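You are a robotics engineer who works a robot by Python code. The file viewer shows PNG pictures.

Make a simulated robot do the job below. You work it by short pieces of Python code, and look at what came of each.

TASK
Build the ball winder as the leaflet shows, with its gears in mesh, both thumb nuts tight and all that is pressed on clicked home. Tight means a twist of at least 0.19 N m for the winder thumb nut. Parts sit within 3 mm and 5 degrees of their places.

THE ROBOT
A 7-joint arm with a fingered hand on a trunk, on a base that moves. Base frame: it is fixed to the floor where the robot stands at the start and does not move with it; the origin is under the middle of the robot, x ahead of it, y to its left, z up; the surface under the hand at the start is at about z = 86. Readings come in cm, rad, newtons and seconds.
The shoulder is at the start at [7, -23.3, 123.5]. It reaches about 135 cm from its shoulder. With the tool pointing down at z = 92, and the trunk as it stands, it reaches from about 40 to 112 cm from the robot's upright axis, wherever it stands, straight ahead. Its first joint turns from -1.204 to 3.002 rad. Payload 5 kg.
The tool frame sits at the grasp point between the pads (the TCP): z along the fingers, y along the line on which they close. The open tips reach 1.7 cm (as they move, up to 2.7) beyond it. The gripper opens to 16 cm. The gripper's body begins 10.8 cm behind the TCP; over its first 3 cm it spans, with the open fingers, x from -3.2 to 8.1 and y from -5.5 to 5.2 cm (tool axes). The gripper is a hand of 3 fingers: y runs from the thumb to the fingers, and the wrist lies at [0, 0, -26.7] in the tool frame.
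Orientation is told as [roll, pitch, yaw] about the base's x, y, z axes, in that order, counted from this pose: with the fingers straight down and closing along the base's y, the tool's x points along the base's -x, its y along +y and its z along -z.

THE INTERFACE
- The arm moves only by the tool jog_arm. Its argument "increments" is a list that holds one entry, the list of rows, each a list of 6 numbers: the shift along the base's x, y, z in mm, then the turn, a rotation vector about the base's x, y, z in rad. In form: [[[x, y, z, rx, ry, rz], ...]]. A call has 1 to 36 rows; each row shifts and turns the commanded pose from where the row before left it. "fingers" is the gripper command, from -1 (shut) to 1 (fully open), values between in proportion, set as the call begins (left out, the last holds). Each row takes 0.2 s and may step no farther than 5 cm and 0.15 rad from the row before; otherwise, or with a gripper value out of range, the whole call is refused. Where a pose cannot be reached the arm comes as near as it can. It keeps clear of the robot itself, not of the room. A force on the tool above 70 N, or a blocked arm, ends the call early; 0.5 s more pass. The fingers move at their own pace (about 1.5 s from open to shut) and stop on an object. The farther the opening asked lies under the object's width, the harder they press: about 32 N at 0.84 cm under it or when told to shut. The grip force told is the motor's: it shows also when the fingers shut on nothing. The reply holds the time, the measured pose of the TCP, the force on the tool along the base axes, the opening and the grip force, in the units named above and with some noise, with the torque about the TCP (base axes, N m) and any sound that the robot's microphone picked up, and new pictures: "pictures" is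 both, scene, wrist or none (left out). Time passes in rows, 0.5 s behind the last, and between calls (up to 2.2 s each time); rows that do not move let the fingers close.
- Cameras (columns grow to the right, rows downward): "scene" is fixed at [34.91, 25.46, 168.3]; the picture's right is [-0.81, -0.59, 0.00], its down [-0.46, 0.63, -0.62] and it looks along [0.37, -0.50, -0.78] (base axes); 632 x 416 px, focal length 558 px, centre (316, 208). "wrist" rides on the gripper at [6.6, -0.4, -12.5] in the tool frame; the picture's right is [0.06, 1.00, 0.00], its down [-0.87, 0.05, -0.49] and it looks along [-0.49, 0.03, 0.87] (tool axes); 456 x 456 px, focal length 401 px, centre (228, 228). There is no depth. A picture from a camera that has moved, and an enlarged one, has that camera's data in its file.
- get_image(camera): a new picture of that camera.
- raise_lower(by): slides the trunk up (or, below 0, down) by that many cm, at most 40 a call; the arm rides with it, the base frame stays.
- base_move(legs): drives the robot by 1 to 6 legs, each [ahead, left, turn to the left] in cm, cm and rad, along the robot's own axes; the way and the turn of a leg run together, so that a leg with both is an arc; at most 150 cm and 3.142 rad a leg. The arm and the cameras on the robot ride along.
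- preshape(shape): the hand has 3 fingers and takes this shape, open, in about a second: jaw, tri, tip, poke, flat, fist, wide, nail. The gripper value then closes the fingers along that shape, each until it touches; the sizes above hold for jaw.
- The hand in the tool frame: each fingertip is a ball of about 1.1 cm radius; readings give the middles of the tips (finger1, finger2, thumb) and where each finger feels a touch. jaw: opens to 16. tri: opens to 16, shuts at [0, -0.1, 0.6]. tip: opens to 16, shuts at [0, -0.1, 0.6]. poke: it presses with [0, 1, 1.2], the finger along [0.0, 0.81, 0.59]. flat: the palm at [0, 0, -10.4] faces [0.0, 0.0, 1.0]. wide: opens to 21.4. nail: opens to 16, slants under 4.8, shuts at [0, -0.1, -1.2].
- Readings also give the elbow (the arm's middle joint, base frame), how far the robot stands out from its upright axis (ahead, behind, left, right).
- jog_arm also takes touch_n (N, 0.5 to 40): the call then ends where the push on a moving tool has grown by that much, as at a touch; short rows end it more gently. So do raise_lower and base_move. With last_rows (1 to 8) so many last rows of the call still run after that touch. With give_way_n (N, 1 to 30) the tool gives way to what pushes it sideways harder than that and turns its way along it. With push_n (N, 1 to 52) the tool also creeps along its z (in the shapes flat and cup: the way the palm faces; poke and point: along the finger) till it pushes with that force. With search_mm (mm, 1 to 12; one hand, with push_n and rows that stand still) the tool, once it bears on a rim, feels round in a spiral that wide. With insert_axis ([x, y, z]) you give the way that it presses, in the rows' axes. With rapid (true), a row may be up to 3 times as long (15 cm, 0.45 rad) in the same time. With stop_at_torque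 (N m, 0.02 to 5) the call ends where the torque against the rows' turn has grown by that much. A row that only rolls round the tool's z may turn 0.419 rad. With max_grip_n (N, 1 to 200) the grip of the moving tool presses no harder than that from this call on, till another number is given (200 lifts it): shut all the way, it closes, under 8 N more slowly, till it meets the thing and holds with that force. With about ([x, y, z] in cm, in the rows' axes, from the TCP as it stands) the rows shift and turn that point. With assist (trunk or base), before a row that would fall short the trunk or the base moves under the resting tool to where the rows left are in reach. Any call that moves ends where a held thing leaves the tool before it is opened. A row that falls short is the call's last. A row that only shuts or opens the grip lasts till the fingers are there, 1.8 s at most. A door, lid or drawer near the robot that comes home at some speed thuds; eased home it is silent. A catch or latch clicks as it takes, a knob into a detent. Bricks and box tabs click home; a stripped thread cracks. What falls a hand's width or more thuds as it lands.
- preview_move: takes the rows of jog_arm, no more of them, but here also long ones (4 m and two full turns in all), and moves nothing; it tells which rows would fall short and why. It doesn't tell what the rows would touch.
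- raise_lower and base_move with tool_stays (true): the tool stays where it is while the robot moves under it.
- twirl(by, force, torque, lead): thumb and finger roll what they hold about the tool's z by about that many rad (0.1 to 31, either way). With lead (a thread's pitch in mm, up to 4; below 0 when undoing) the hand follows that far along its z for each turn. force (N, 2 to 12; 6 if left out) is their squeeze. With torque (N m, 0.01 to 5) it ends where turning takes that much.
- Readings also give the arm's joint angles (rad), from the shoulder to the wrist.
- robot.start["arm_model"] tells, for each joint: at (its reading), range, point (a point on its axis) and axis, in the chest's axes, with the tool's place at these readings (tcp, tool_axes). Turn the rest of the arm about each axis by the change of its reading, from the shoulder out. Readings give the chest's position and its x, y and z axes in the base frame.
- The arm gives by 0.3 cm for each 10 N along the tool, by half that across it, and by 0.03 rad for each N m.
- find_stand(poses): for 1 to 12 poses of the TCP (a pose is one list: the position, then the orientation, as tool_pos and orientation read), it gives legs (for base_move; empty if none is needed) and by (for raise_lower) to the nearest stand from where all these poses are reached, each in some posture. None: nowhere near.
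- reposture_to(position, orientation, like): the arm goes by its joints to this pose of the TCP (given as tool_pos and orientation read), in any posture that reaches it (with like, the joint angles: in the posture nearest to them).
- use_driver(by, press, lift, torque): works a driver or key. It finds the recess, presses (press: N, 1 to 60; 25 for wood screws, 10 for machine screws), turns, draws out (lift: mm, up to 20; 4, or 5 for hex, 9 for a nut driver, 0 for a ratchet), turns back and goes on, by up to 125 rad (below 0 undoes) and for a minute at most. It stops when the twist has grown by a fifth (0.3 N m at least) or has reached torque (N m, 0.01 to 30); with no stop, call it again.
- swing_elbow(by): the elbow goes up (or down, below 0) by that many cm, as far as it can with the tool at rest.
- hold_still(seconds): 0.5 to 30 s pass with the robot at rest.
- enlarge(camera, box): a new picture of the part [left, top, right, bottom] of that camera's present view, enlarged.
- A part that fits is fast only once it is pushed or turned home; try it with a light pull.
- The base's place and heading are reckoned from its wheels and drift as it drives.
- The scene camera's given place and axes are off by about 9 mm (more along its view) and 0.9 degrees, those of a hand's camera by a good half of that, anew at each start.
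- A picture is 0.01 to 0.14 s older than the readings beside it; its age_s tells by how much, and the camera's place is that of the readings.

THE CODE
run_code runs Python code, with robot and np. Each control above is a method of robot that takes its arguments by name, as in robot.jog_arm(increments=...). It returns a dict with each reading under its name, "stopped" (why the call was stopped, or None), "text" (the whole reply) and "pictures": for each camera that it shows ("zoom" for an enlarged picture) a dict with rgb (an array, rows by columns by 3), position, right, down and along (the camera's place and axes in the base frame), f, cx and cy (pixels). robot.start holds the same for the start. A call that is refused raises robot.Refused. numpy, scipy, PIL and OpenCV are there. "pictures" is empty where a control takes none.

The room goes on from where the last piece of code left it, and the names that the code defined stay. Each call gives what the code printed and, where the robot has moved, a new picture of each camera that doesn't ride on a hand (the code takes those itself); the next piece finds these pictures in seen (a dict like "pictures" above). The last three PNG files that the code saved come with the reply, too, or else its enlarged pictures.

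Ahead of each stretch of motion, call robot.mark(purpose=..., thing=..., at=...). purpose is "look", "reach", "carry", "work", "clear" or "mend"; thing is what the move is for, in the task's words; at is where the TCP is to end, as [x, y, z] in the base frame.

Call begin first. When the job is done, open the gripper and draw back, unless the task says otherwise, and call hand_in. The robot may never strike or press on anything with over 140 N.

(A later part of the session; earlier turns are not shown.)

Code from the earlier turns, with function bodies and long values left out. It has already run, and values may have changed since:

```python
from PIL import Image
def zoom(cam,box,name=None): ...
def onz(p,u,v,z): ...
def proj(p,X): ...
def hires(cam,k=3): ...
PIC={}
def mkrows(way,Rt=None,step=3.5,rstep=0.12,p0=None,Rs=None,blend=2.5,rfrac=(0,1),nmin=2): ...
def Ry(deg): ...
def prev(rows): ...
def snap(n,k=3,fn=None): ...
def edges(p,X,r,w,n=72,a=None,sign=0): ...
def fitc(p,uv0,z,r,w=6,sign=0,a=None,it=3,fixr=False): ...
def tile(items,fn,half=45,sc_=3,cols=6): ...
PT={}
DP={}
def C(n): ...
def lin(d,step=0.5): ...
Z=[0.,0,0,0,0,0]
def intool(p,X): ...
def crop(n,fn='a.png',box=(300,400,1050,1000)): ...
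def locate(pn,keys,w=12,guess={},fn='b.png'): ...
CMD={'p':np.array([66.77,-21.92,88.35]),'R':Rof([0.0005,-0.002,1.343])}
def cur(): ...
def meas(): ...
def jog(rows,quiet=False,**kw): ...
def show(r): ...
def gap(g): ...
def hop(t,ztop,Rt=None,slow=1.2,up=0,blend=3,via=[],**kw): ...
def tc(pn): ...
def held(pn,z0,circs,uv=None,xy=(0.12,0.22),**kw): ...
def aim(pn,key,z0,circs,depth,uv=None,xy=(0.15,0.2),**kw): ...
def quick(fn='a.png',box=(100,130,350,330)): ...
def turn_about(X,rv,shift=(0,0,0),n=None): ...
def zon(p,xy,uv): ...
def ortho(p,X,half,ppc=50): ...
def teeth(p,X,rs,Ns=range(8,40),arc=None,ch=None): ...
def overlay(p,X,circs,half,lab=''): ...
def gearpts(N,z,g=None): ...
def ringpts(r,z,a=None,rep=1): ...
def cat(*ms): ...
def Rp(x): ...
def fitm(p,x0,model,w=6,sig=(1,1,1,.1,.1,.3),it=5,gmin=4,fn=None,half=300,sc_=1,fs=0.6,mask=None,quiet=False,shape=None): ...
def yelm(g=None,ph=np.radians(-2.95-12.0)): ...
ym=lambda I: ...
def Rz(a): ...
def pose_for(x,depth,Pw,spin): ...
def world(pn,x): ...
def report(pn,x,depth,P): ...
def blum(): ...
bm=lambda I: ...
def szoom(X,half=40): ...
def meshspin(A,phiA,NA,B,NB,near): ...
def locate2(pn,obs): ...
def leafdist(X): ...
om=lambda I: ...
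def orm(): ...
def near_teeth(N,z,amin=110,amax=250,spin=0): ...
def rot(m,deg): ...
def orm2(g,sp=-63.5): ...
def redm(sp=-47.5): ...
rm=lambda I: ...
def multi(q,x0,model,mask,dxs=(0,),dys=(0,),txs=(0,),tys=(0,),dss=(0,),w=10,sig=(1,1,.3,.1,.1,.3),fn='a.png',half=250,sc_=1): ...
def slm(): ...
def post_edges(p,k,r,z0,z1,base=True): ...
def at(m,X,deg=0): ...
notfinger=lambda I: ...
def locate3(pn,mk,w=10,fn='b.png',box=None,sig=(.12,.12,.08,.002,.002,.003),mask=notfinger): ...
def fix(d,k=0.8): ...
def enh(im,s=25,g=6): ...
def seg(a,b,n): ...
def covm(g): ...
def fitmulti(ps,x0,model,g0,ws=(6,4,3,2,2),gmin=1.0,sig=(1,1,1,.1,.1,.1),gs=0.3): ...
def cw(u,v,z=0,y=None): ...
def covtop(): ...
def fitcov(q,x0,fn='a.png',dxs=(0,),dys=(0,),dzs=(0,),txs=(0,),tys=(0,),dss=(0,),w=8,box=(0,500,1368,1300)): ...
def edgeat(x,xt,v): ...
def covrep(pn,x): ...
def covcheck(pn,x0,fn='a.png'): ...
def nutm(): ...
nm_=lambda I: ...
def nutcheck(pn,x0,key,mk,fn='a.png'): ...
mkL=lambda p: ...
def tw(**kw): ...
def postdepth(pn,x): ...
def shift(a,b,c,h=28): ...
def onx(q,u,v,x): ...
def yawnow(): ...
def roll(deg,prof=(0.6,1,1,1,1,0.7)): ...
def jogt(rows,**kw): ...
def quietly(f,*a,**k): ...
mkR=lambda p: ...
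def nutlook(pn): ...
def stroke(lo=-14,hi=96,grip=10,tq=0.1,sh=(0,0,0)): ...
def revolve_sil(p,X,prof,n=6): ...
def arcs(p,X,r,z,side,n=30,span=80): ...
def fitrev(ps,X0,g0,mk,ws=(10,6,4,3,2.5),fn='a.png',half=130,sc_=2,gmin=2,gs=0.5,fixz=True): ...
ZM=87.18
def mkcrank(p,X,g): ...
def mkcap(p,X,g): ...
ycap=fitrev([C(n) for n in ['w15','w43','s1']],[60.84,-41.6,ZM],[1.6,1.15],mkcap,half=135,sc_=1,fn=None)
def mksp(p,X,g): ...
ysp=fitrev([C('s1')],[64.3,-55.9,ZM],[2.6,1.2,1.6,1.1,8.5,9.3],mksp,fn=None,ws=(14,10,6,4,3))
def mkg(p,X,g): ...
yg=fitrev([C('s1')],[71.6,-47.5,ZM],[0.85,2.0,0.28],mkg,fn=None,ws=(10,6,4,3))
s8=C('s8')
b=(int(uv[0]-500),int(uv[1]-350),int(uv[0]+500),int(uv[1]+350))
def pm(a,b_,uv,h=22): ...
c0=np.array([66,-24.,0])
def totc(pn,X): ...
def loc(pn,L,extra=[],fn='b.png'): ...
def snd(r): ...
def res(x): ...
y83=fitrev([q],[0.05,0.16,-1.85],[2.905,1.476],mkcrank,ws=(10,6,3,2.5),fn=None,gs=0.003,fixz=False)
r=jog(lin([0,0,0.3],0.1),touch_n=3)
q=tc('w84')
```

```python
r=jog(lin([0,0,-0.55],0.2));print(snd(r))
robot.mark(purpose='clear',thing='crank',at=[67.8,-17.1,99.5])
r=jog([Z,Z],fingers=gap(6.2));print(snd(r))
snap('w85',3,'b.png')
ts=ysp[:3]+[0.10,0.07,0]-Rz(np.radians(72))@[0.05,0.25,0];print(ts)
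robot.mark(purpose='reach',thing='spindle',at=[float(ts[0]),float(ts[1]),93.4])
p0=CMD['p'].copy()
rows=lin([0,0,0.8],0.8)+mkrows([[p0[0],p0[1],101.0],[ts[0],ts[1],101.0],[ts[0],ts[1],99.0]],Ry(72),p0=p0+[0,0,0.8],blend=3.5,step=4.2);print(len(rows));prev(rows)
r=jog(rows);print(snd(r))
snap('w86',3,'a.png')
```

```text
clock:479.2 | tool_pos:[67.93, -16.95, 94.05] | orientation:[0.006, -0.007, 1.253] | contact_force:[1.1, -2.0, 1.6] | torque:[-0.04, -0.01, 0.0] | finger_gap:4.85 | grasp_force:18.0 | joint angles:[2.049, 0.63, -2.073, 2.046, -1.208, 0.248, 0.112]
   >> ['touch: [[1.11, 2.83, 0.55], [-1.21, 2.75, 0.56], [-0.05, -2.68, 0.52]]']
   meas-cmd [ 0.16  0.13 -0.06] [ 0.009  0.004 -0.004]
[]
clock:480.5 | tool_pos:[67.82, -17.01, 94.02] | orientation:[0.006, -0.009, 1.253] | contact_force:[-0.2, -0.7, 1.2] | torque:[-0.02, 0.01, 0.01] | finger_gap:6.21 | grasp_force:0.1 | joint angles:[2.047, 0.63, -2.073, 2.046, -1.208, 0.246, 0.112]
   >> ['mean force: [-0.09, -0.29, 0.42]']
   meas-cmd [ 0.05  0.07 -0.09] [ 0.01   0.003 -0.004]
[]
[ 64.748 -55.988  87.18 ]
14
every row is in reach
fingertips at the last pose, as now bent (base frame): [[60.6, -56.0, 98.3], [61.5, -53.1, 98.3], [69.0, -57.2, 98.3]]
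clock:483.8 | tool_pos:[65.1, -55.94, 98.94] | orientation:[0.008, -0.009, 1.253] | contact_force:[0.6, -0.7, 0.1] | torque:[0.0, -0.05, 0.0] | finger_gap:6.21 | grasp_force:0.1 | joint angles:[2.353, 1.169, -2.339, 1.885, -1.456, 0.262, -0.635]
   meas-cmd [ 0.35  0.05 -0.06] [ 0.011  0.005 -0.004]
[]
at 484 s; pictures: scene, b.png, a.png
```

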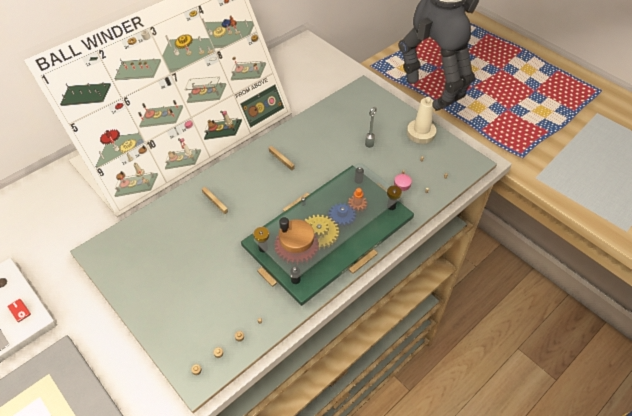

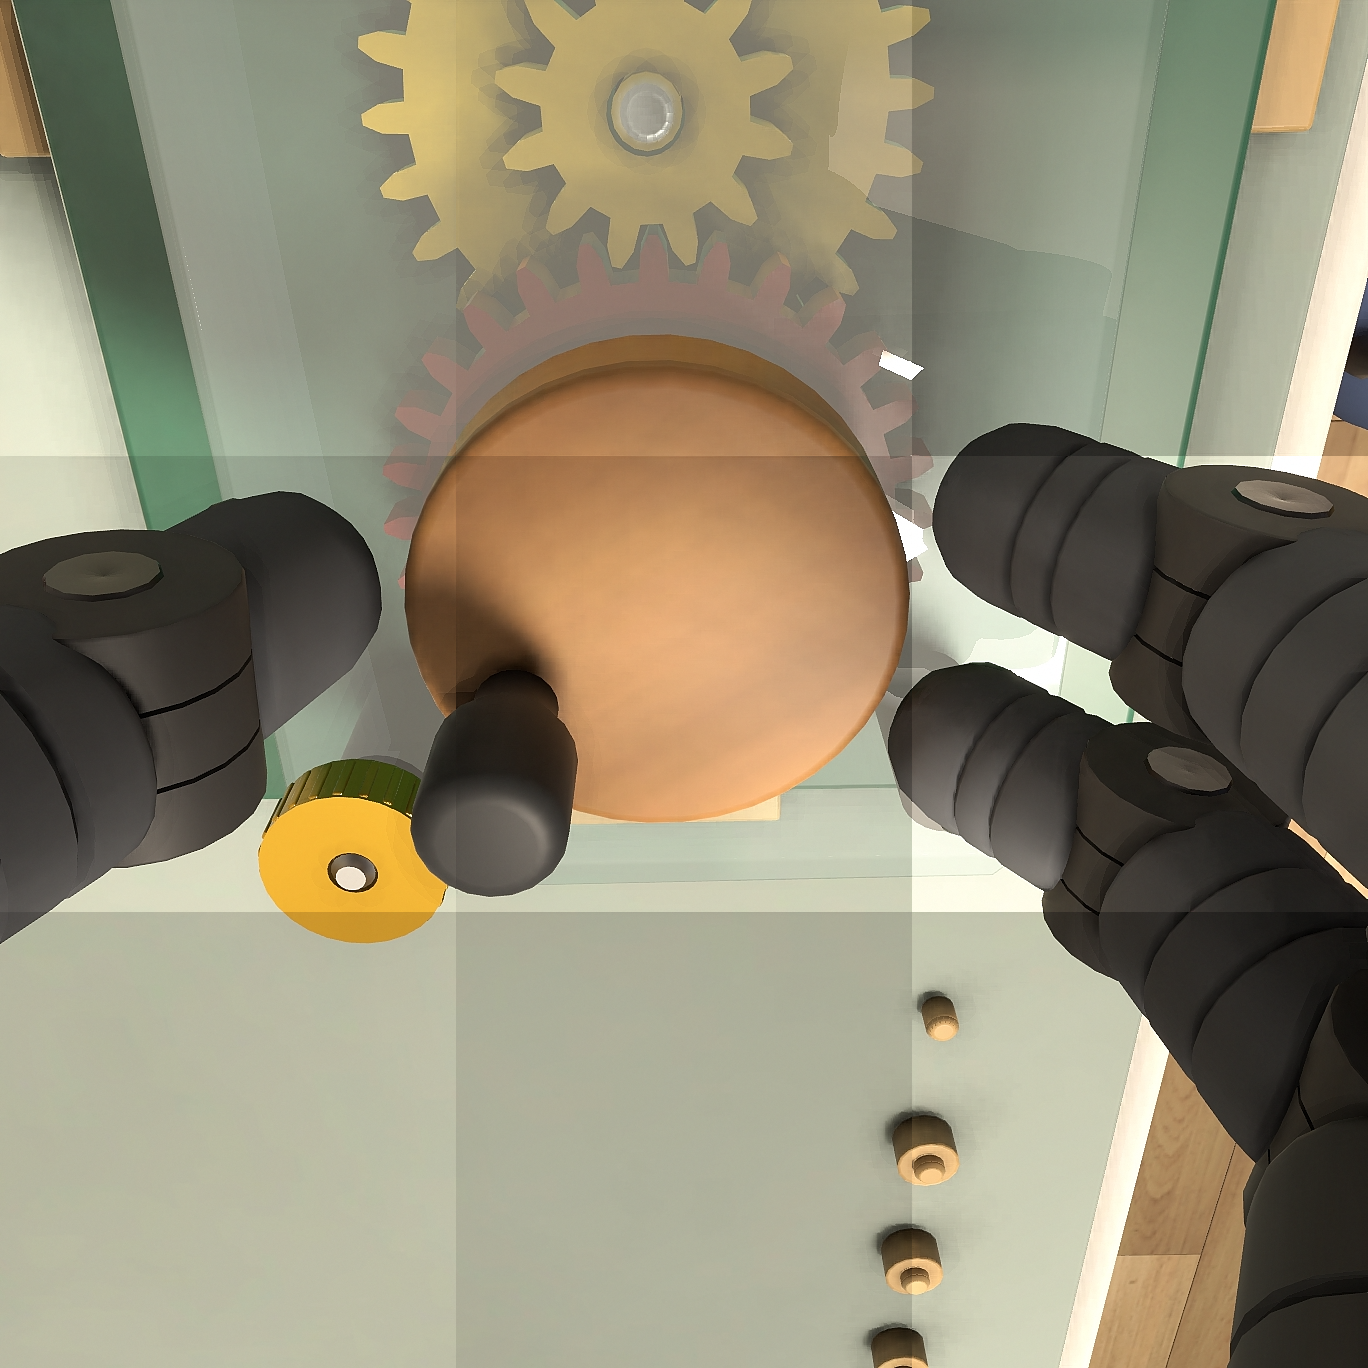

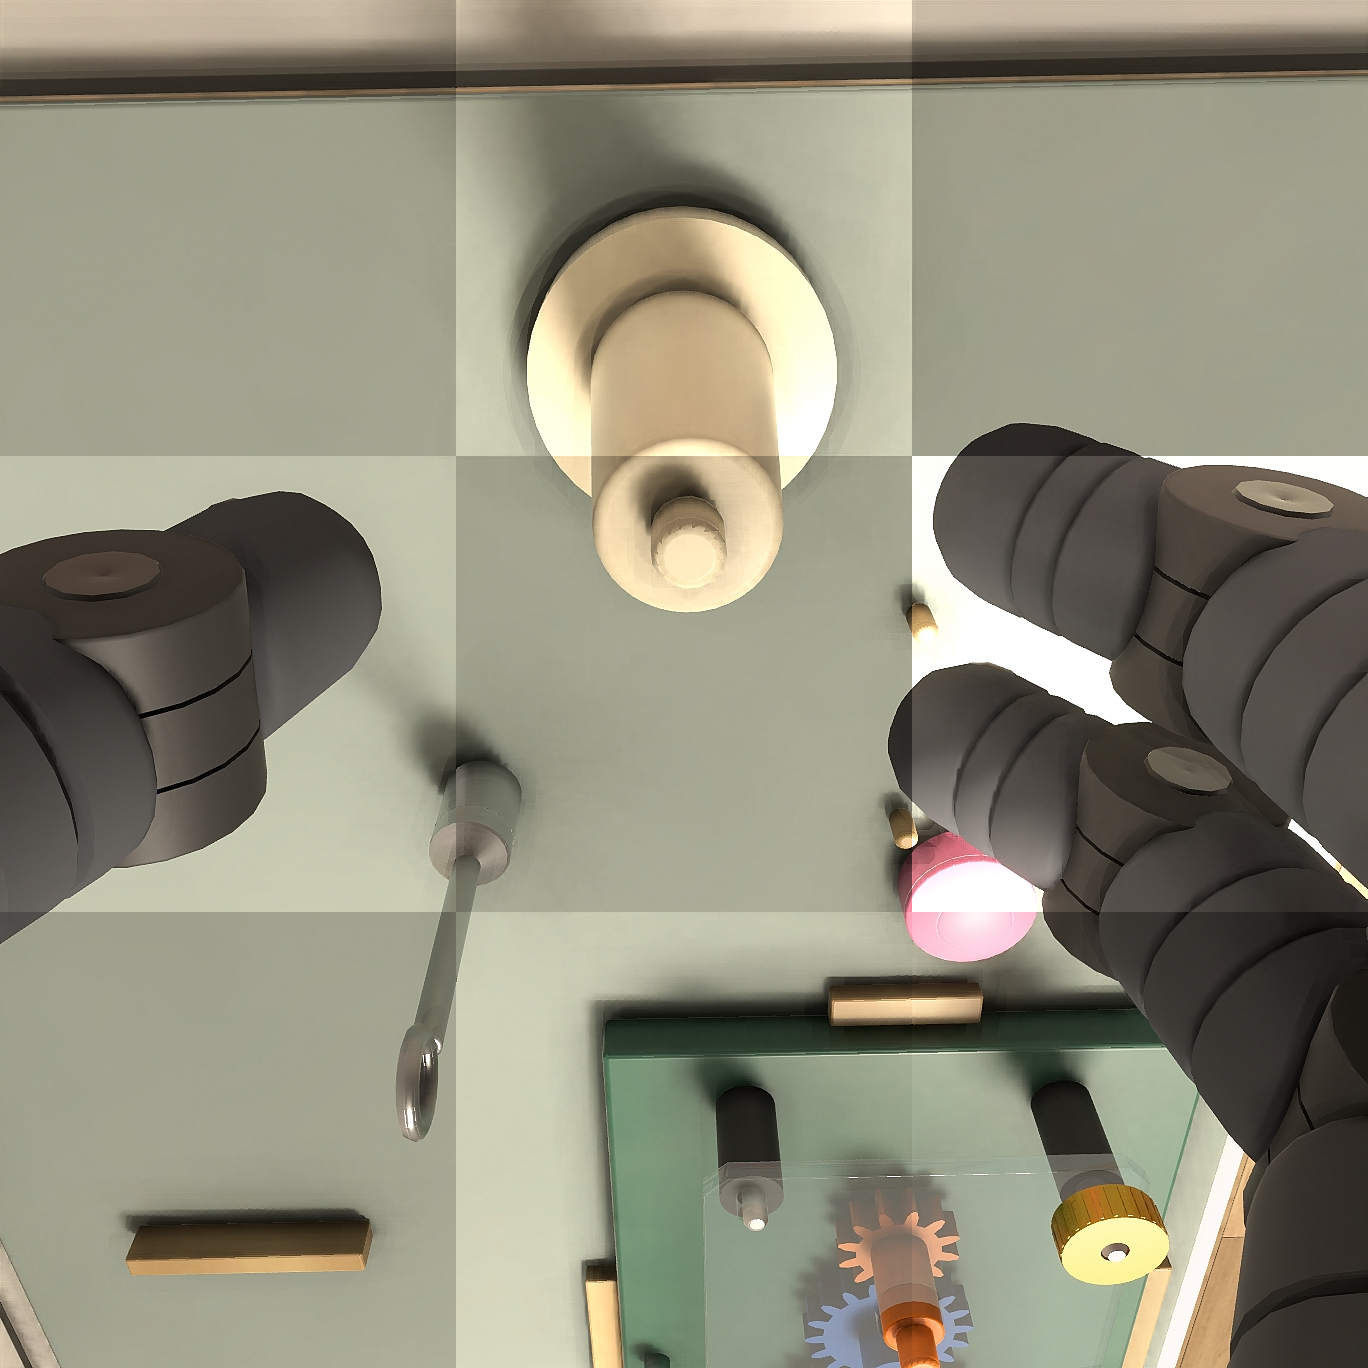

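```python
print(ysp,yg,ycap)
y2=fitrev([C('w86')],ysp[:3],ysp[3:],mksp,ws=(14,10,6,4,3),fn=None,gs=0.02)
q=tc('w86');x0=totc('w86',y2[:3])
ysq=fitrev([q],x0,y2[3:],mksp,ws=(5,3,2.5),fn='a.png',half=260,sc_=1,gs=0.02)
PIC['s9']=hires('scene',4);s9=C('s9');rows_=[]
for nm,uv,z in [('cornerBL',(150,430),88.5),('cornerFL',(391,670),88.5),('cornerFR',(840,316),88.5),('ax2',(461,364),91.2),('pFL',(364,536),92.2),('pFR',(763,221),93.2),('pBL',(229,390),93.2),('gpin',(397,255),90.2),('strip',(690,462),87.7),('cap',(800,180),88.3),('peg',(876,90),88)]:
    uv=np.array(uv)+b[:2];d,mx=pm(PIC['s8']['rgb'],PIC['s9']['rgb'],uv,h=14)
    X=onz(s8,*uv,z);Y=onz(s8,*(uv+d),z);print(nm,d,round(mx,3),X.round(1),(Y-X).round(3))
    if nm not in('strip','cap','peg'):rows_.append((X,Y-X))
A=np.vstack([[[1,0,-(X-c0)[1]],[0,1,(X-c0)[0]]] for X,d in rows_]);B_=np.concatenate([d[:2] for X,d in rows_]);sol=np.linalg.lstsq(A,B_,rcond=None)[0];print(sol)
uv=proj(s9,yg[:3]+[0,0,5]);zoom('scene',(int(uv[0]/4-40),int(uv[1]/4-27),int(uv[0]/4+40),int(uv[1]/4+27)),'b.png')
```

```text
[ 64.426 -55.934  87.18    2.921   1.277   1.65    1.321   8.388   9.314] [ 71.472 -47.137  87.18    0.897   2.421   0.291] [ 60.766 -41.537  87.18    1.594   1.217]
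[ 64.464 -55.869  87.18 ] [2.939 1.265 1.709 1.304 8.371 9.314] inl 127 / 167
[ -0.029   0.387 -11.816] [2.943 1.261 1.702 1.323 8.501 9.313] inl 109 / 163
cornerBL [ 3.625 -2.375] 0.997 [ 76.6 -12.8  88.5] [-0.048 -0.185 -0.   ]
cornerFL [ 3.625 -2.625] 0.988 [61.3 -9.3 88.5] [-0.05  -0.178  0.   ]
cornerFR [ 3.125 -2.   ] 0.997 [ 55.2 -35.3  88.5] [-0.06  -0.181  0.   ]
ax2 [ 3.125 -2.375] 0.887 [ 66.5 -21.7  91.2] [-0.037 -0.18   0.   ]
pFL [ 3.875 -2.75 ] 0.979 [ 64.4 -11.9  92.2] [-0.05  -0.191  0.   ]
pFR [ 3.25 -2.  ] 0.974 [ 59.3 -34.4  93.2] [-0.059 -0.181  0.   ]
pBL [ 3.75 -2.5 ] 0.978 [ 72.7 -13.9  93.2] [-0.047 -0.187  0.   ]
gpin [ 3.5  -2.25] 0.987 [ 72.7 -25.6  90.2] [-0.052 -0.196  0.   ]
strip [0.25 0.  ] 0.942 [ 56.9 -25.2  87.7] [-0.009 -0.006  0.   ]
cap [-0.25  -0.125] 0.971 [ 60.7 -41.5  88.3] [ 0.014 -0.     0.   ]
peg [0. 0.] 0.996 [ 60.7 -49.   88. ] [0. 0. 0.]
[-0.052 -0.185 -0.   ]
at 484 s; pictures: a.png, b.png
```

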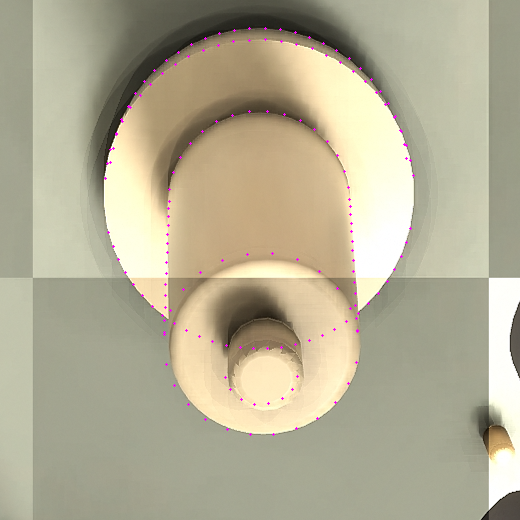

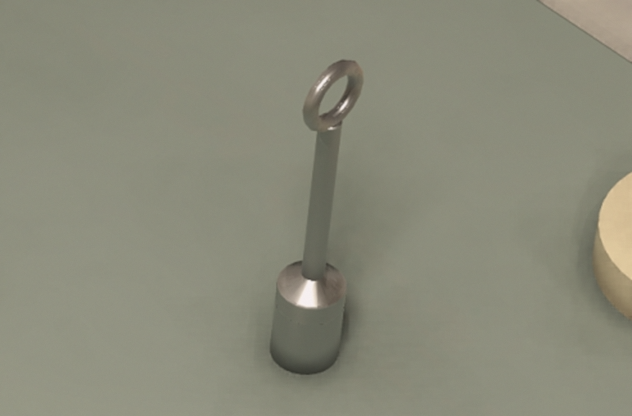

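```python
for k in ['ax1','ax2','ax3','ax4','gpin','pBL','pBR','pFL','pFR']: PT[k]=PT[k]+[-0.052,-0.185,0]
robot.mark(purpose='reach',thing='spindle',at=[64.8,-56.03,92.2])
p0=CMD['p'].copy()
rows=mkrows([p0+[0.02,-0.05,-6.8]],step=1.6)
r=jog(rows,fingers=gap(4.0))
snap('w87',3);q=tc('w87')
ysq=fitrev([q],[0.03,0.3,-(r['tool_pos'][2]-ZM)-0.05],[2.93,1.27,1.68,1.31,8.39,9.33],mksp,ws=(14,10,6,4,3,2.5),fn='a.png',half=400,sc_=1,gs=0.01)
```

```text
clock:485.5 | tool_pos:[64.79, -55.99, 92.03] | orientation:[0.006, -0.007, 1.253] | contact_force:[-1.1, 0.5, -0.1] | torque:[-0.02, 0.0, -0.01] | finger_gap:3.99 | grasp_force:0.0 | joint angles:[2.265, 1.182, -2.368, 1.895, -1.358, 0.192, -0.621]
   meas-cmd [ 0.02  0.05 -0.17] [ 0.009  0.004 -0.004]
[ 0.176  0.354 -4.9  ] [2.986 1.27  1.707 1.335 8.389 9.341] inl 85 / 131
at 486 s; pictures: scene, a.png
```

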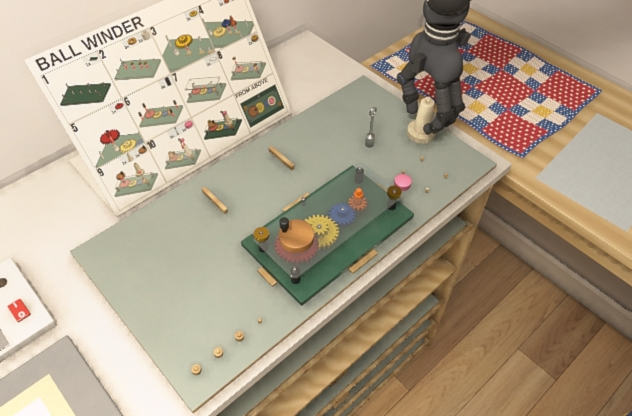

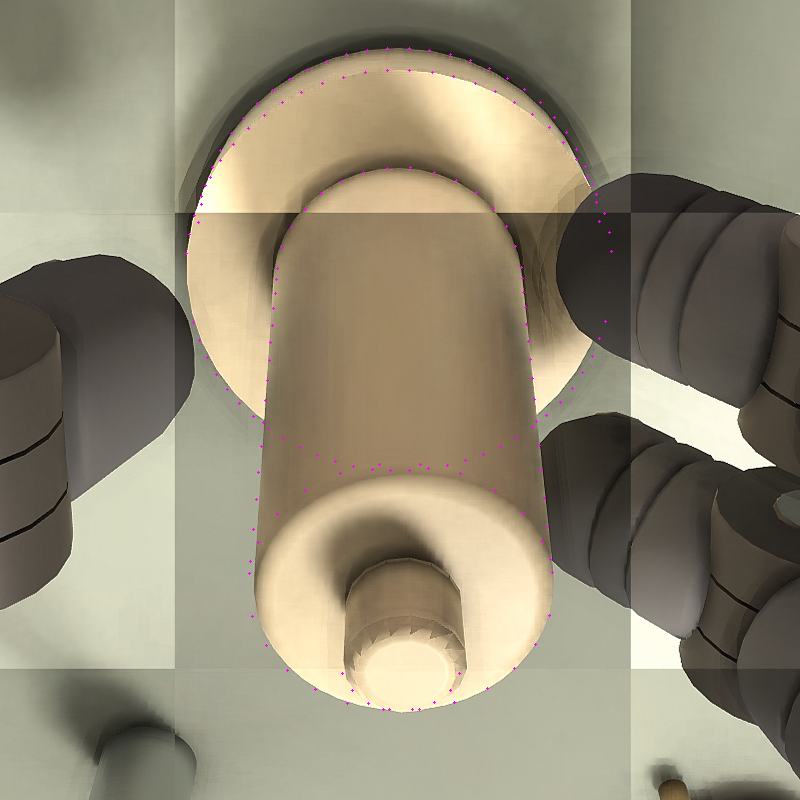

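```python
r=jog([[0.2,0.6,0,0,0,0]]+[Z]*6,fingers=-1,max_grip_n=16);print(r['fingertips'],snd(r))
snap('w88',3,'a.png')
```

```text
clock:488.1 | tool_pos:[64.82, -55.95, 91.99] | orientation:[0.006, -0.009, 1.253] | contact_force:[0.1, -0.2, 0.0] | torque:[0.04, -0.01, -0.02] | finger_gap:2.21 | grasp_force:16.2 | joint angles:[2.264, 1.182, -2.368, 1.895, -1.358, 0.19, -0.62]
   >> ['mean force: [-0.17, 0.16, 0.17]', 'touch: [[0.94, 1.49, 0.61], [-0.96, 1.46, 0.59], [-0.11, -1.19, 0.48]]']
   meas-cmd [ 0.03  0.03 -0.21] [ 0.01   0.003 -0.004]
[[1.48, 2.11, 0.59], [-1.53, 2.15, 0.7], [-0.05, -2.03, 0.53]] []
at 488 s; pictures: scene, a.png
```

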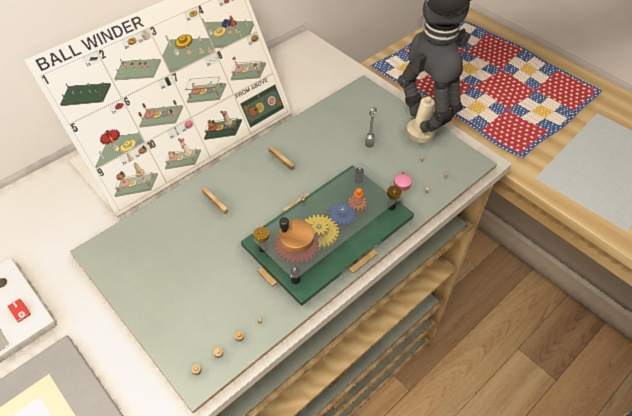

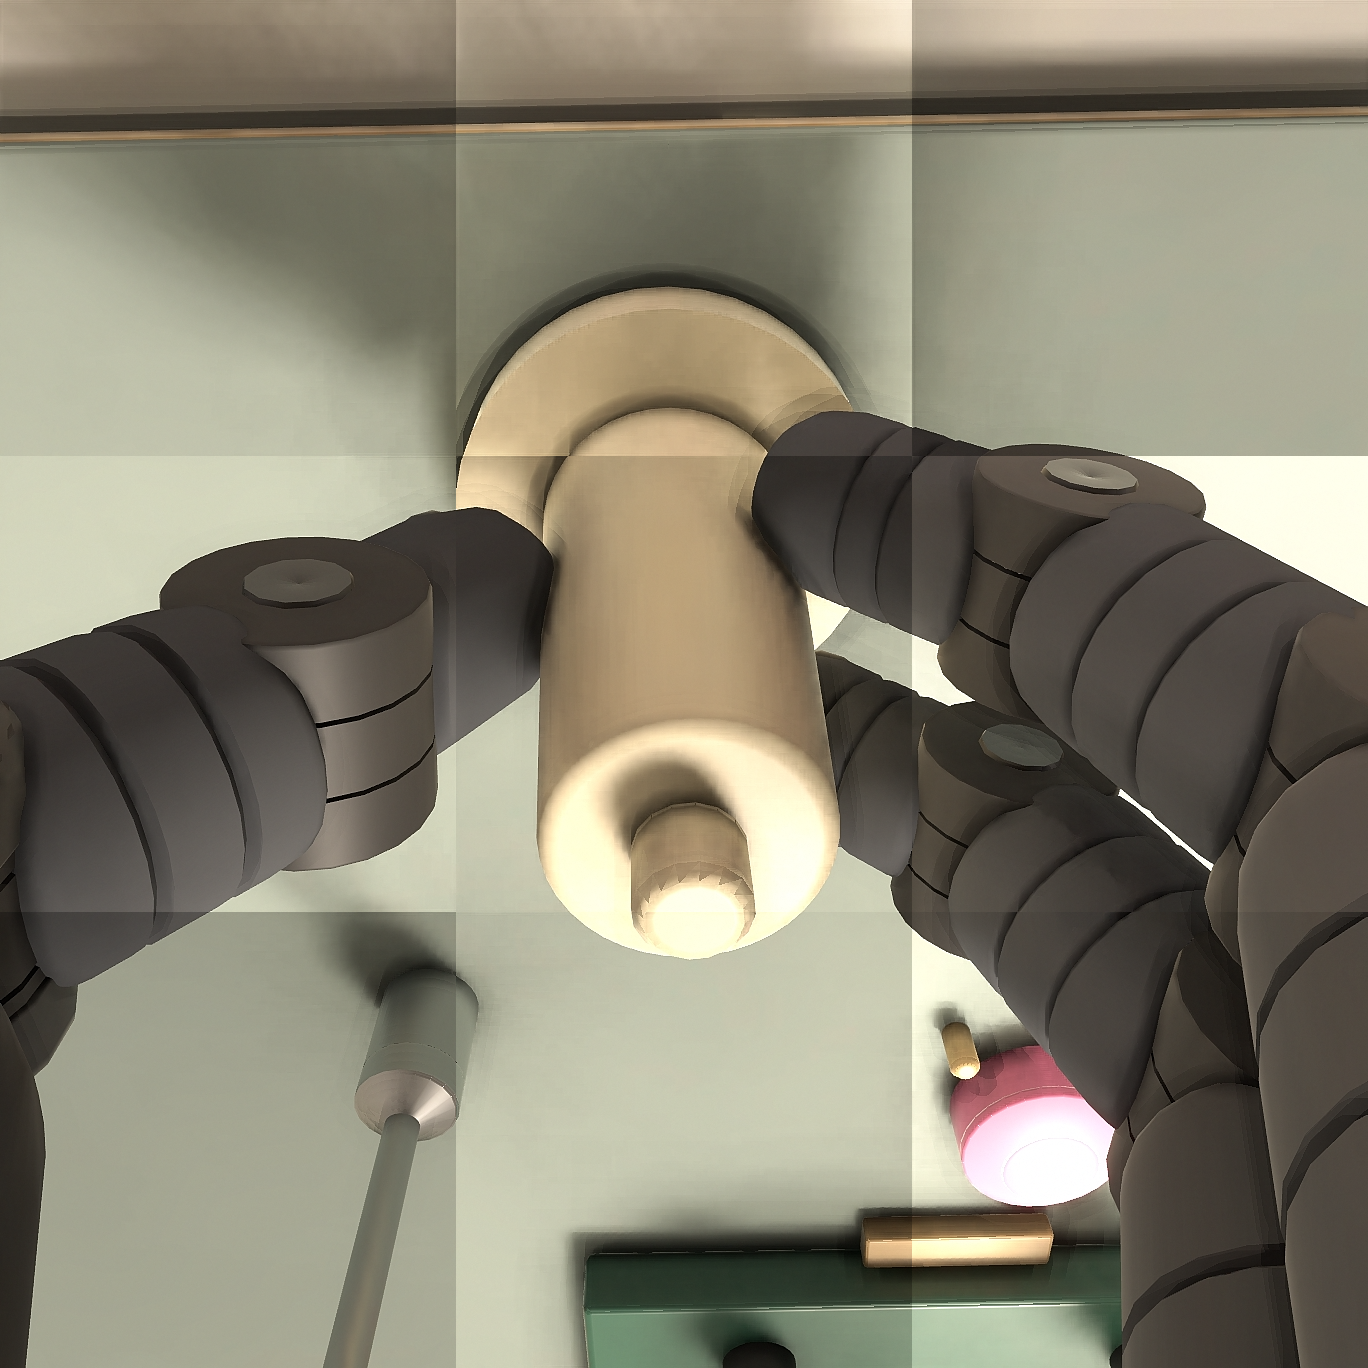

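```python
OP=PT['ax4'].copy();OP[2]=93.17
off=Rz(np.radians(72))@np.array([0.08,0.35,-4.83])
tt=OP+[0,0,0.75]-off+[0.10,0.07,0.03]-[0.05,0.03,-0.1];print(tt)
robot.mark(purpose='carry',thing='spindle',at=[float(tt[0]),float(tt[1]),97.0])
rows=hop(tt,100.6,slow=0.8,up=0.8,blend=3.0);print(len(rows));prev(rows)
r=jog(rows)
snap('w89',3,'a.png')
```

```text
[ 64.753 -31.29   98.88 ]
15
every row is in reach
fingertips at the last pose, as now bent (base frame): [[62.5, -31.9, 98.1], [63.4, -29.1, 98.2], [67.0, -31.8, 98.3]]
clock:491.6 | tool_pos:[65.05, -31.2, 98.88] | orientation:[0.006, -0.007, 1.253] | contact_force:[0.3, -0.3, -1.2] | torque:[-0.02, 0.01, 0.04] | finger_gap:2.21 | grasp_force:16.4 | joint angles:[2.218, 0.869, -2.18, 2.105, -1.285, 0.302, -0.098]
   >> ['touch: [[0.86, 1.48, 0.65], [-1.03, 1.53, 0.6], [-0.14, -1.18, 0.51]]']
   meas-cmd [0.3  0.09 0.  ] [ 0.009  0.004 -0.004]
at 492 s; pictures: scene, a.png
```

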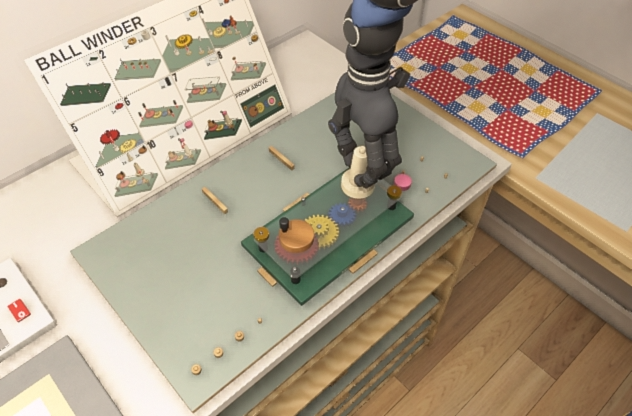

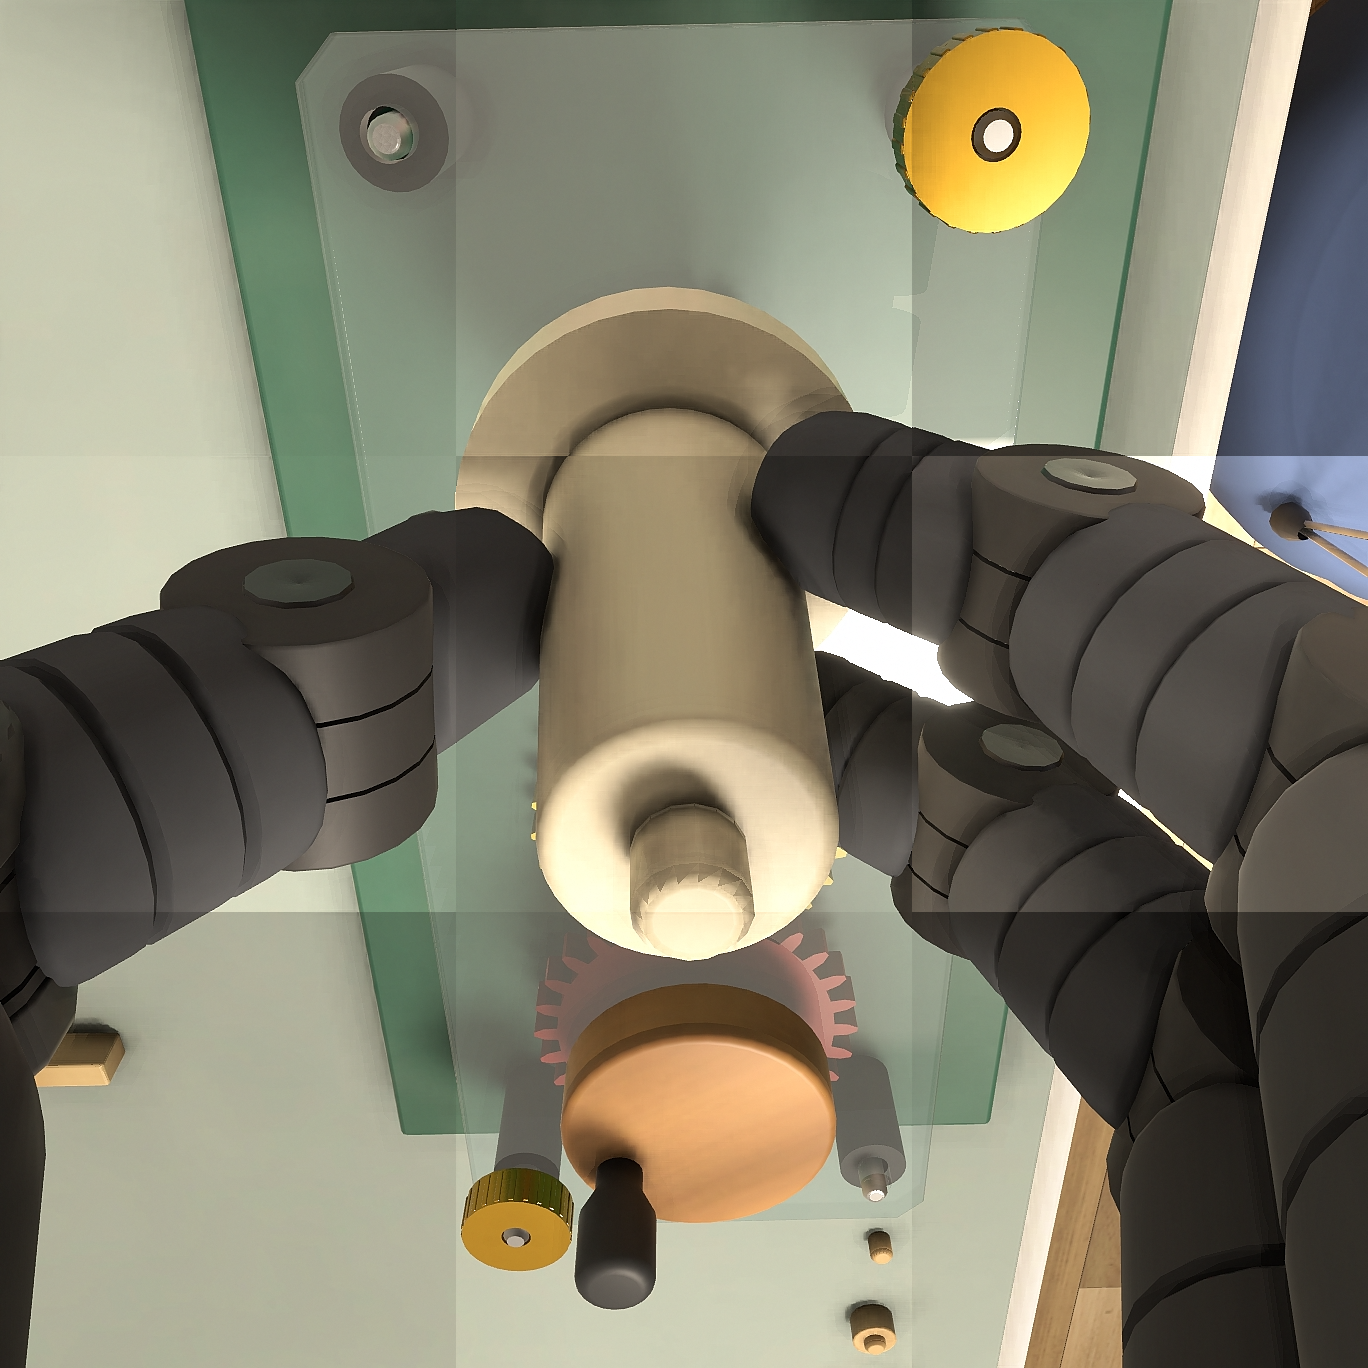

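```python
p=loc('w89',[('pBR',(385,136),0.2,0),('pFR',(998,136),0.2,-1),('pBL',(515,1241),0.2,-1),('pFL',(876,1195),0.18,-1)])
q=tc('w89')
def mkfl(p,X,g): return cat(arcs(p,X,g[0],0,'near',40),arcs(p,X,g[0]-.02,g[1],'near',40),arcs(p,X,g[2],g[1],'near',16))
for z in (-4.9,-4.7):
  yf=fitrev([q],[0.08,0.35,z],[2.92,1.27,1.68],mkfl,ws=(8,5,3,2.5),fn='a.png',half=300,sc_=1,gs=0.004,fixz=False)
  d,axs,sp,B=report('w89',np.r_[yf[:3],0,0,0],0,OP)
yf2=fitrev([q],[0.08,0.35,-4.83],[2.92,1.27,1.68],mkfl,ws=(8,5,3,2.5),fn=None,gs=0.1,fixz=True);d2,axs,sp,B=report('w89',np.r_[yf2[:3],0,0,0],0,OP)
X,rr,e,c=fitc(q,(692,922),yf[2]+9.33,0.36,w=8);print(X,rr,e)
```

```text
pBR 0.2 0.19 [386.697 138.896] [0.156 0.004 0.   ]
pFR 0.2 0.01 [998.427 136.03 ] [0.104 0.042 0.   ]
pBL 0.2 0.03 [ 515.597 1241.752] [0.202 0.116 0.   ]
pFL 0.18 0.31 [ 876.46  1195.418] [0.167 0.099 0.   ]
locate w89 [ 0.001  0.001  0.001 -0.13  -0.016 -0.086] {'pBR': [0.7, 0.4], 'pFR': [-0.5, -0.6], 'pBL': [-0.0, -0.3], 'pFL': [0.2, 0.3]}
[ 0.01   0.178 -4.61 ] [2.92  1.27  1.656] inl 65 / 87
axis [ 0.006 -0.011  1.   ] spin 71.93 mouth [ 64.717 -31.152  94.215] pin-mouth [-0.322  0.006 -1.045]
[ 0.062  0.16  -4.872] [2.92  1.27  1.622] inl 61 / 87
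axis [ 0.006 -0.011  1.   ] spin 71.93 mouth [ 64.749 -31.106  93.953] pin-mouth [-0.354 -0.041 -0.783]
[ 0.045  0.157 -4.83 ] [2.912 1.3   1.624] inl 65 / 86
axis [ 0.006 -0.011  1.   ] spin 71.93 mouth [ 64.746 -31.123  93.995] pin-mouth [-0.351 -0.023 -0.825]
[0.283 0.44  4.458] 0.419465204283653 0.6801868157619608
at 492 s; pictures: b.png, a.png
```

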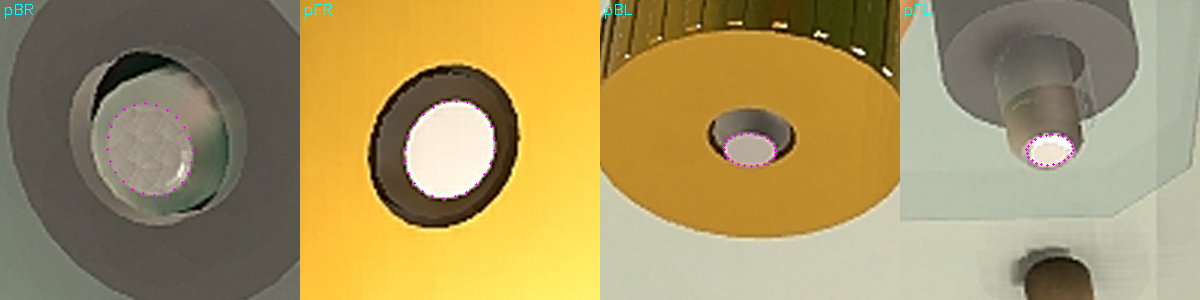

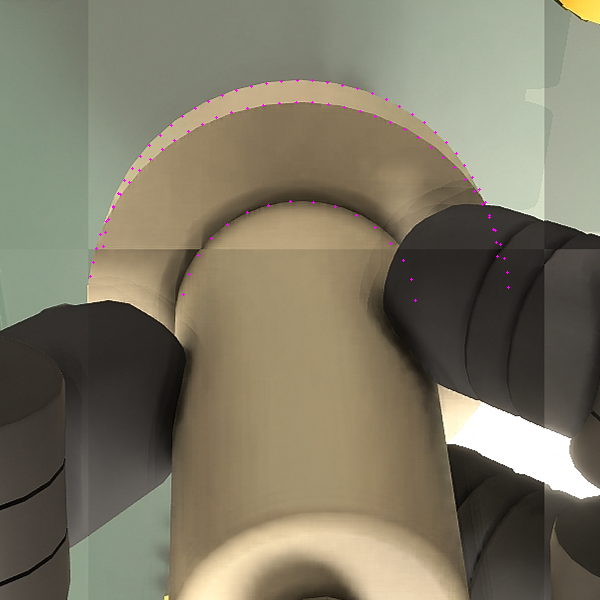

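```python
items=[]
for n,uv in [('w87',None),('w88',(692,922)),('w89',(692,922))]:
    q=tc(n)
    yf=fitrev([q],[0.1 if n=='w87' else 0.05,0.33 if n=='w87' else 0.16,-4.85],[2.915,1.29,1.625],mkfl,ws=(8,5,3,2.5),fn=None,gs=0.002,fixz=True)
    def mktop(p,X,g): return cat(arcs(p,X,g[0],0,'far',24),revolve_sil(p,X,[((g[0]+0.2,-4.0),(g[0]+0.01,-0.2))],14))
    yt=fitrev([q],[0.25,0.42,-4.85+8.25],[1.3],mktop,ws=(12,8,5,3,2.5),fn=None,gs=0.1,fixz=True)
    items.append((q,proj(q,yt[:3]),[proj(q,mktop(q,yt[:3],yt[3:])[0]+yt[:3])],n))
    print(n,'top-base',(yt[:2]-yf[:2]).round(3))
tile(items,'a.png',half=240,sc_=1,cols=3)
```

```text
[ 0.097  0.312 -4.85 ] [2.915 1.29  1.646] inl 71 / 87
[0.236 0.379 3.4  ] [1.339] inl 37 / 52
w87 top-base [0.139 0.067]
[ 0.051  0.15  -4.85 ] [2.915 1.29  1.625] inl 66 / 85
[0.273 0.397 3.4  ] [1.345] inl 30 / 48
w88 top-base [0.222 0.246]
[ 0.052  0.151 -4.85 ] [2.915 1.29  1.625] inl 63 / 83
[0.274 0.381 3.4  ] [1.358] inl 31 / 47
w89 top-base [0.222 0.23 ]
at 492 s; pictures: a.png
```

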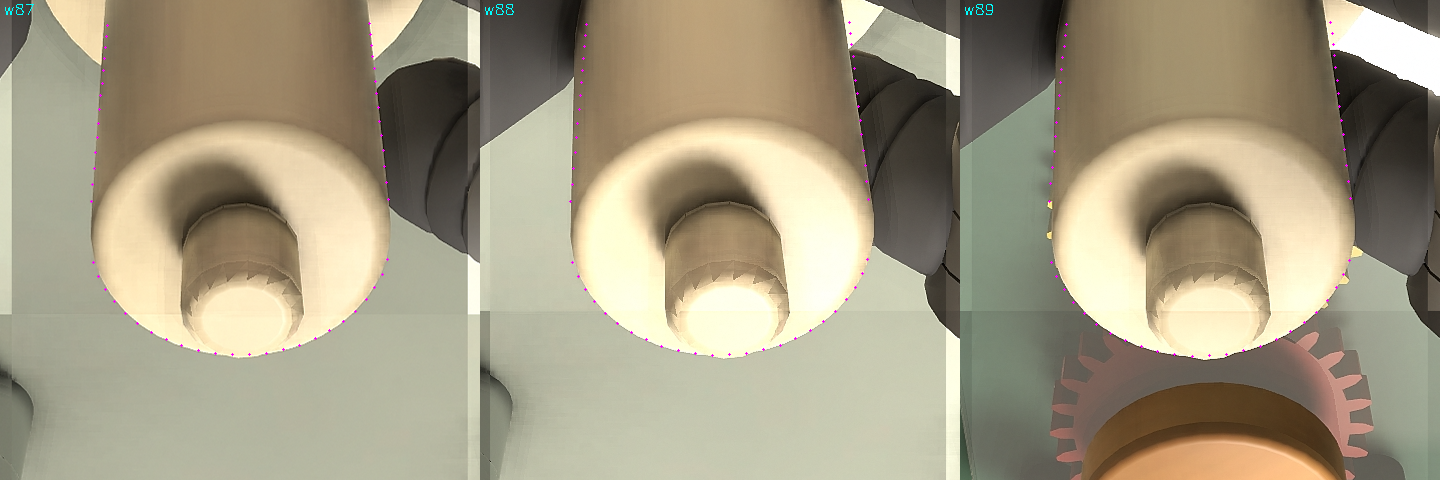

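```python
r=jog([[-0.25,-0.4,-2.7,0.008,0.0085,0]]*2)
snap('w90',3)
def px(pn,k): return tuple(proj(C(pn),PT[k]))
def loc4(pn,keys,ref=None,fn='b.png'):
    DP[pn]=DP[ref].copy() if ref else np.zeros(6);p=C(pn);L=[]
    for k in keys:
        uv=proj(p,PT[k]);best=None
        for du in (-8,0,8):
            for dv in (-8,0,8):
                try:X,rr,e,c=fitc(p,uv+[du,dv],PT[k][2],0.2,w=5,sign=-1)
                except Exception: continue
                g=edges(p,X,rr,2,sign=-1)[1];scv=np.percentile(g,30) if len(g)>20 else 0
                if abs(rr/0.195-1)<0.2 and (best is None or scv>best[0]):best=(scv,c)
        if best:L.append((k,best[1],0.195,-1))
    return loc(pn,L,fn=fn)
p=loc4('w90',['pBR','pFR','pBL','pFL'],'w89')
q=tc('w90');yf=fitrev([q],[0.05,0.15,-4.85],[2.915,1.29,1.625],mkfl,ws=(5,3,2.5),fn=None,gs=0.002,fixz=True)
d,axs,sp,B=report('w90',np.r_[yf[:3],-0.03,0.02,0],0,OP)
```

```text
clock:492.2 | tool_pos:[64.98, -31.35, 98.2] | orientation:[0.024, -0.019, 1.254] | contact_force:[0.3, 0.5, 0.0] | torque:[-0.02, 0.01, 0.02] | finger_gap:2.21 | grasp_force:16.3 | joint angles:[2.206, 0.876, -2.18, 2.098, -1.276, 0.309, -0.108]
   >> ['touch: [[0.85, 1.5, 0.6], [-0.98, 1.47, 0.65], [-0.11, -1.21, 0.41]]']
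   meas-cmd [ 0.28  0.02 -0.14] [ 0.009 -0.    -0.002]
pBR 0.2 0.49 [362.004 146.514] [0.119 0.109 0.   ]
pFR 0.2 0.01 [1000.107  140.539] [0.018 0.086 0.   ]
pBL 0.2 0.22 [ 507.609 1258.128] [0.042 0.194 0.   ]
pFL 0.18 0.31 [ 872.018 1205.424] [0.004 0.15  0.   ]
locate w90 [ 0.002  0.    -0.003 -0.051 -0.096 -0.105] {'pBR': [1.4, -1.5], 'pFR': [-1.3, 0.5], 'pBL': [0.0, 0.1], 'pFL': [0.1, 0.4]}
[ 0.052  0.152 -4.85 ] [2.915 1.29  1.625] inl 65 / 84
axis [-0.005 -0.003  1.   ] spin 71.89 mouth [ 64.612 -31.091  93.316] pin-mouth [-0.217 -0.055 -0.146]
at 492 s; pictures: scene, b.png
```

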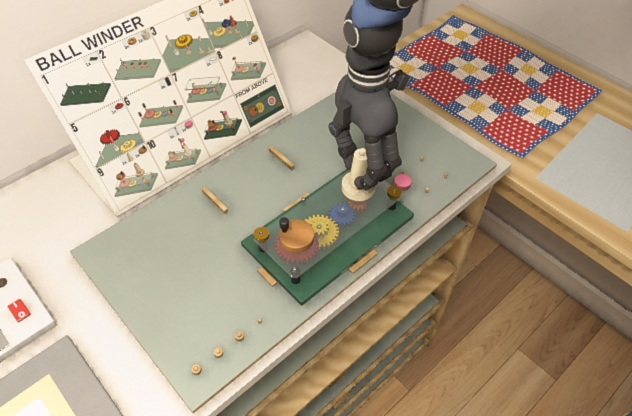

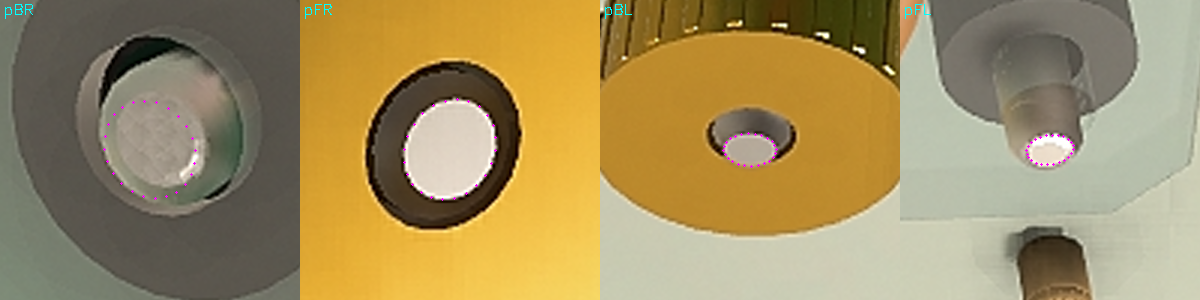

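```python
robot.mark(purpose='work',thing='spindle',at=[64.65,-31.4,97.05])
rows=[[-1.25,-0.4,-0.3,0,0,0]]+lin([0,0,-1.45],0.15)
r=jog(rows,touch_n=6);print(snd(r),CMD['p'])
quick(box=(60,0,400,340))
```

```text
clock:494.9 | tool_pos:[64.84, -31.15, 97.1] | orientation:[0.023, -0.019, 1.254] | contact_force:[-0.6, 0.3, 4.4] | torque:[-0.02, 0.01, 0.02] | finger_gap:2.26 | grasp_force:16.8 | joint angles:[2.185, 0.878, -2.18, 2.103, -1.265, 0.288, -0.103]
   >> ['touch: [[0.98, 1.48, 0.61], [-1.0, 1.5, 0.57], [-0.09, -1.33, 0.55]]']
   meas-cmd [0.26 0.26 0.24] [ 0.009 -0.001 -0.003]
[] [ 64.578 -31.41   96.86 ]
at 495 s; pictures: scene, a.png
```

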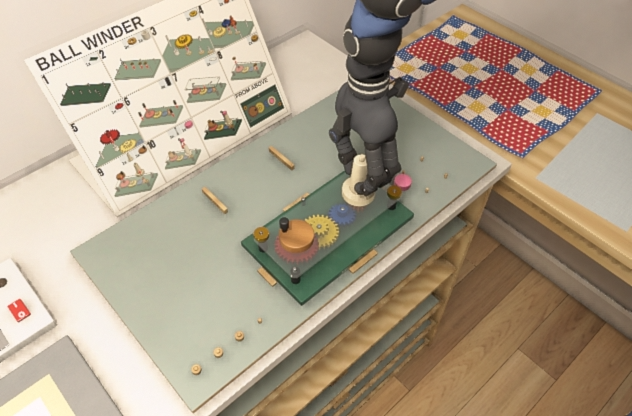

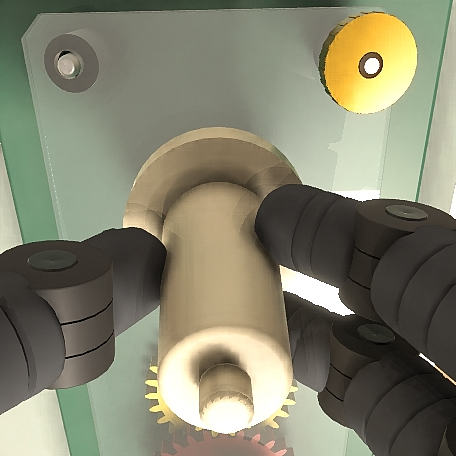

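```python
r=jog(lin([0,0,-0.65],0.11),touch_n=12,max_grip_n=20);print(snd(r),CMD['p'])
quick(box=(60,0,400,340))
```

```text
clock:496.3 | tool_pos:[64.8, -31.1, 96.89] | orientation:[0.023, -0.021, 1.254] | contact_force:[-0.2, 0.5, 13.5] | torque:[0.02, 0.05, 0.0] | finger_gap:2.27 | grasp_force:20.0 | joint angles:[2.182, 0.88, -2.18, 2.1, -1.264, 0.284, -0.108]
   >> ['touch: [[0.93, 1.47, 0.62], [-1.07, 1.42, 0.57], [-0.1, -1.27, 0.54]]', 'heard: snap']
   meas-cmd [0.22 0.31 0.68] [ 0.011 -0.002 -0.003]
['heard: snap'] [ 64.578 -31.41   96.21 ]
at 496 s; pictures: scene, a.png
```

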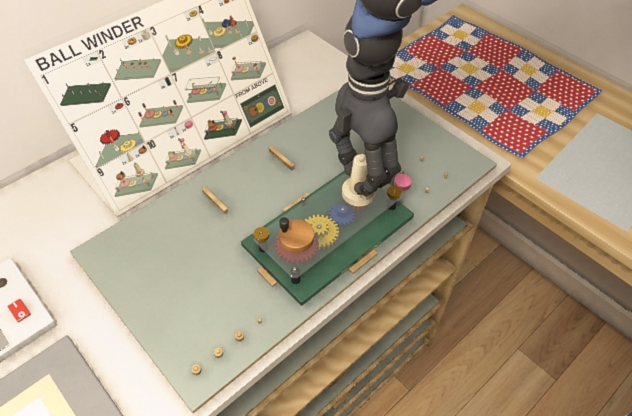

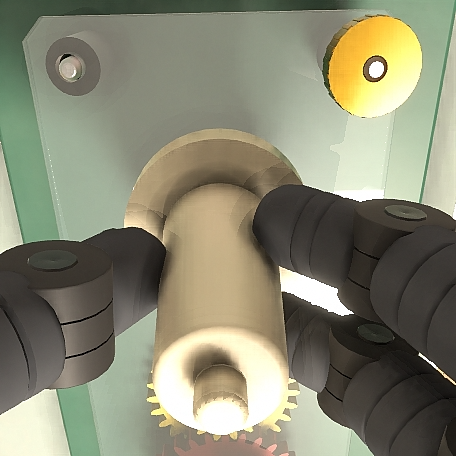

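```python
box=(330,170,390,220)
z1=robot.enlarge(camera='scene',box=list(box))['pictures']['zoom']['rgb']
r=jog(lin([0,0,0.8],0.27)+lin([0,0,0.42],0.14));print(snd(r),CMD['p'])
z2=robot.enlarge(camera='scene',box=list(box))['pictures']['zoom']['rgb']
Image.fromarray(np.hstack([z1,z2])).save('a.png');print(z1.shape)
```

```text
clock:497.8 | tool_pos:[64.74, -31.32, 97.32] | orientation:[0.023, -0.019, 1.254] | contact_force:[-0.1, 0.2, -0.7] | torque:[0.02, -0.04, 0.01] | finger_gap:2.2 | grasp_force:20.2 | joint angles:[2.196, 0.88, -2.187, 2.105, -1.264, 0.293, -0.105]
   >> ['touch: [[0.9, 1.38, 0.57], [-1.06, 1.36, 0.58], [-0.09, -1.32, 0.51]]']
   meas-cmd [ 0.16  0.09 -0.11] [ 0.009 -0.001 -0.003]
[] [ 64.578 -31.41   97.43 ]
(416, 632, 3)
at 498 s; pictures: scene, a.png
```

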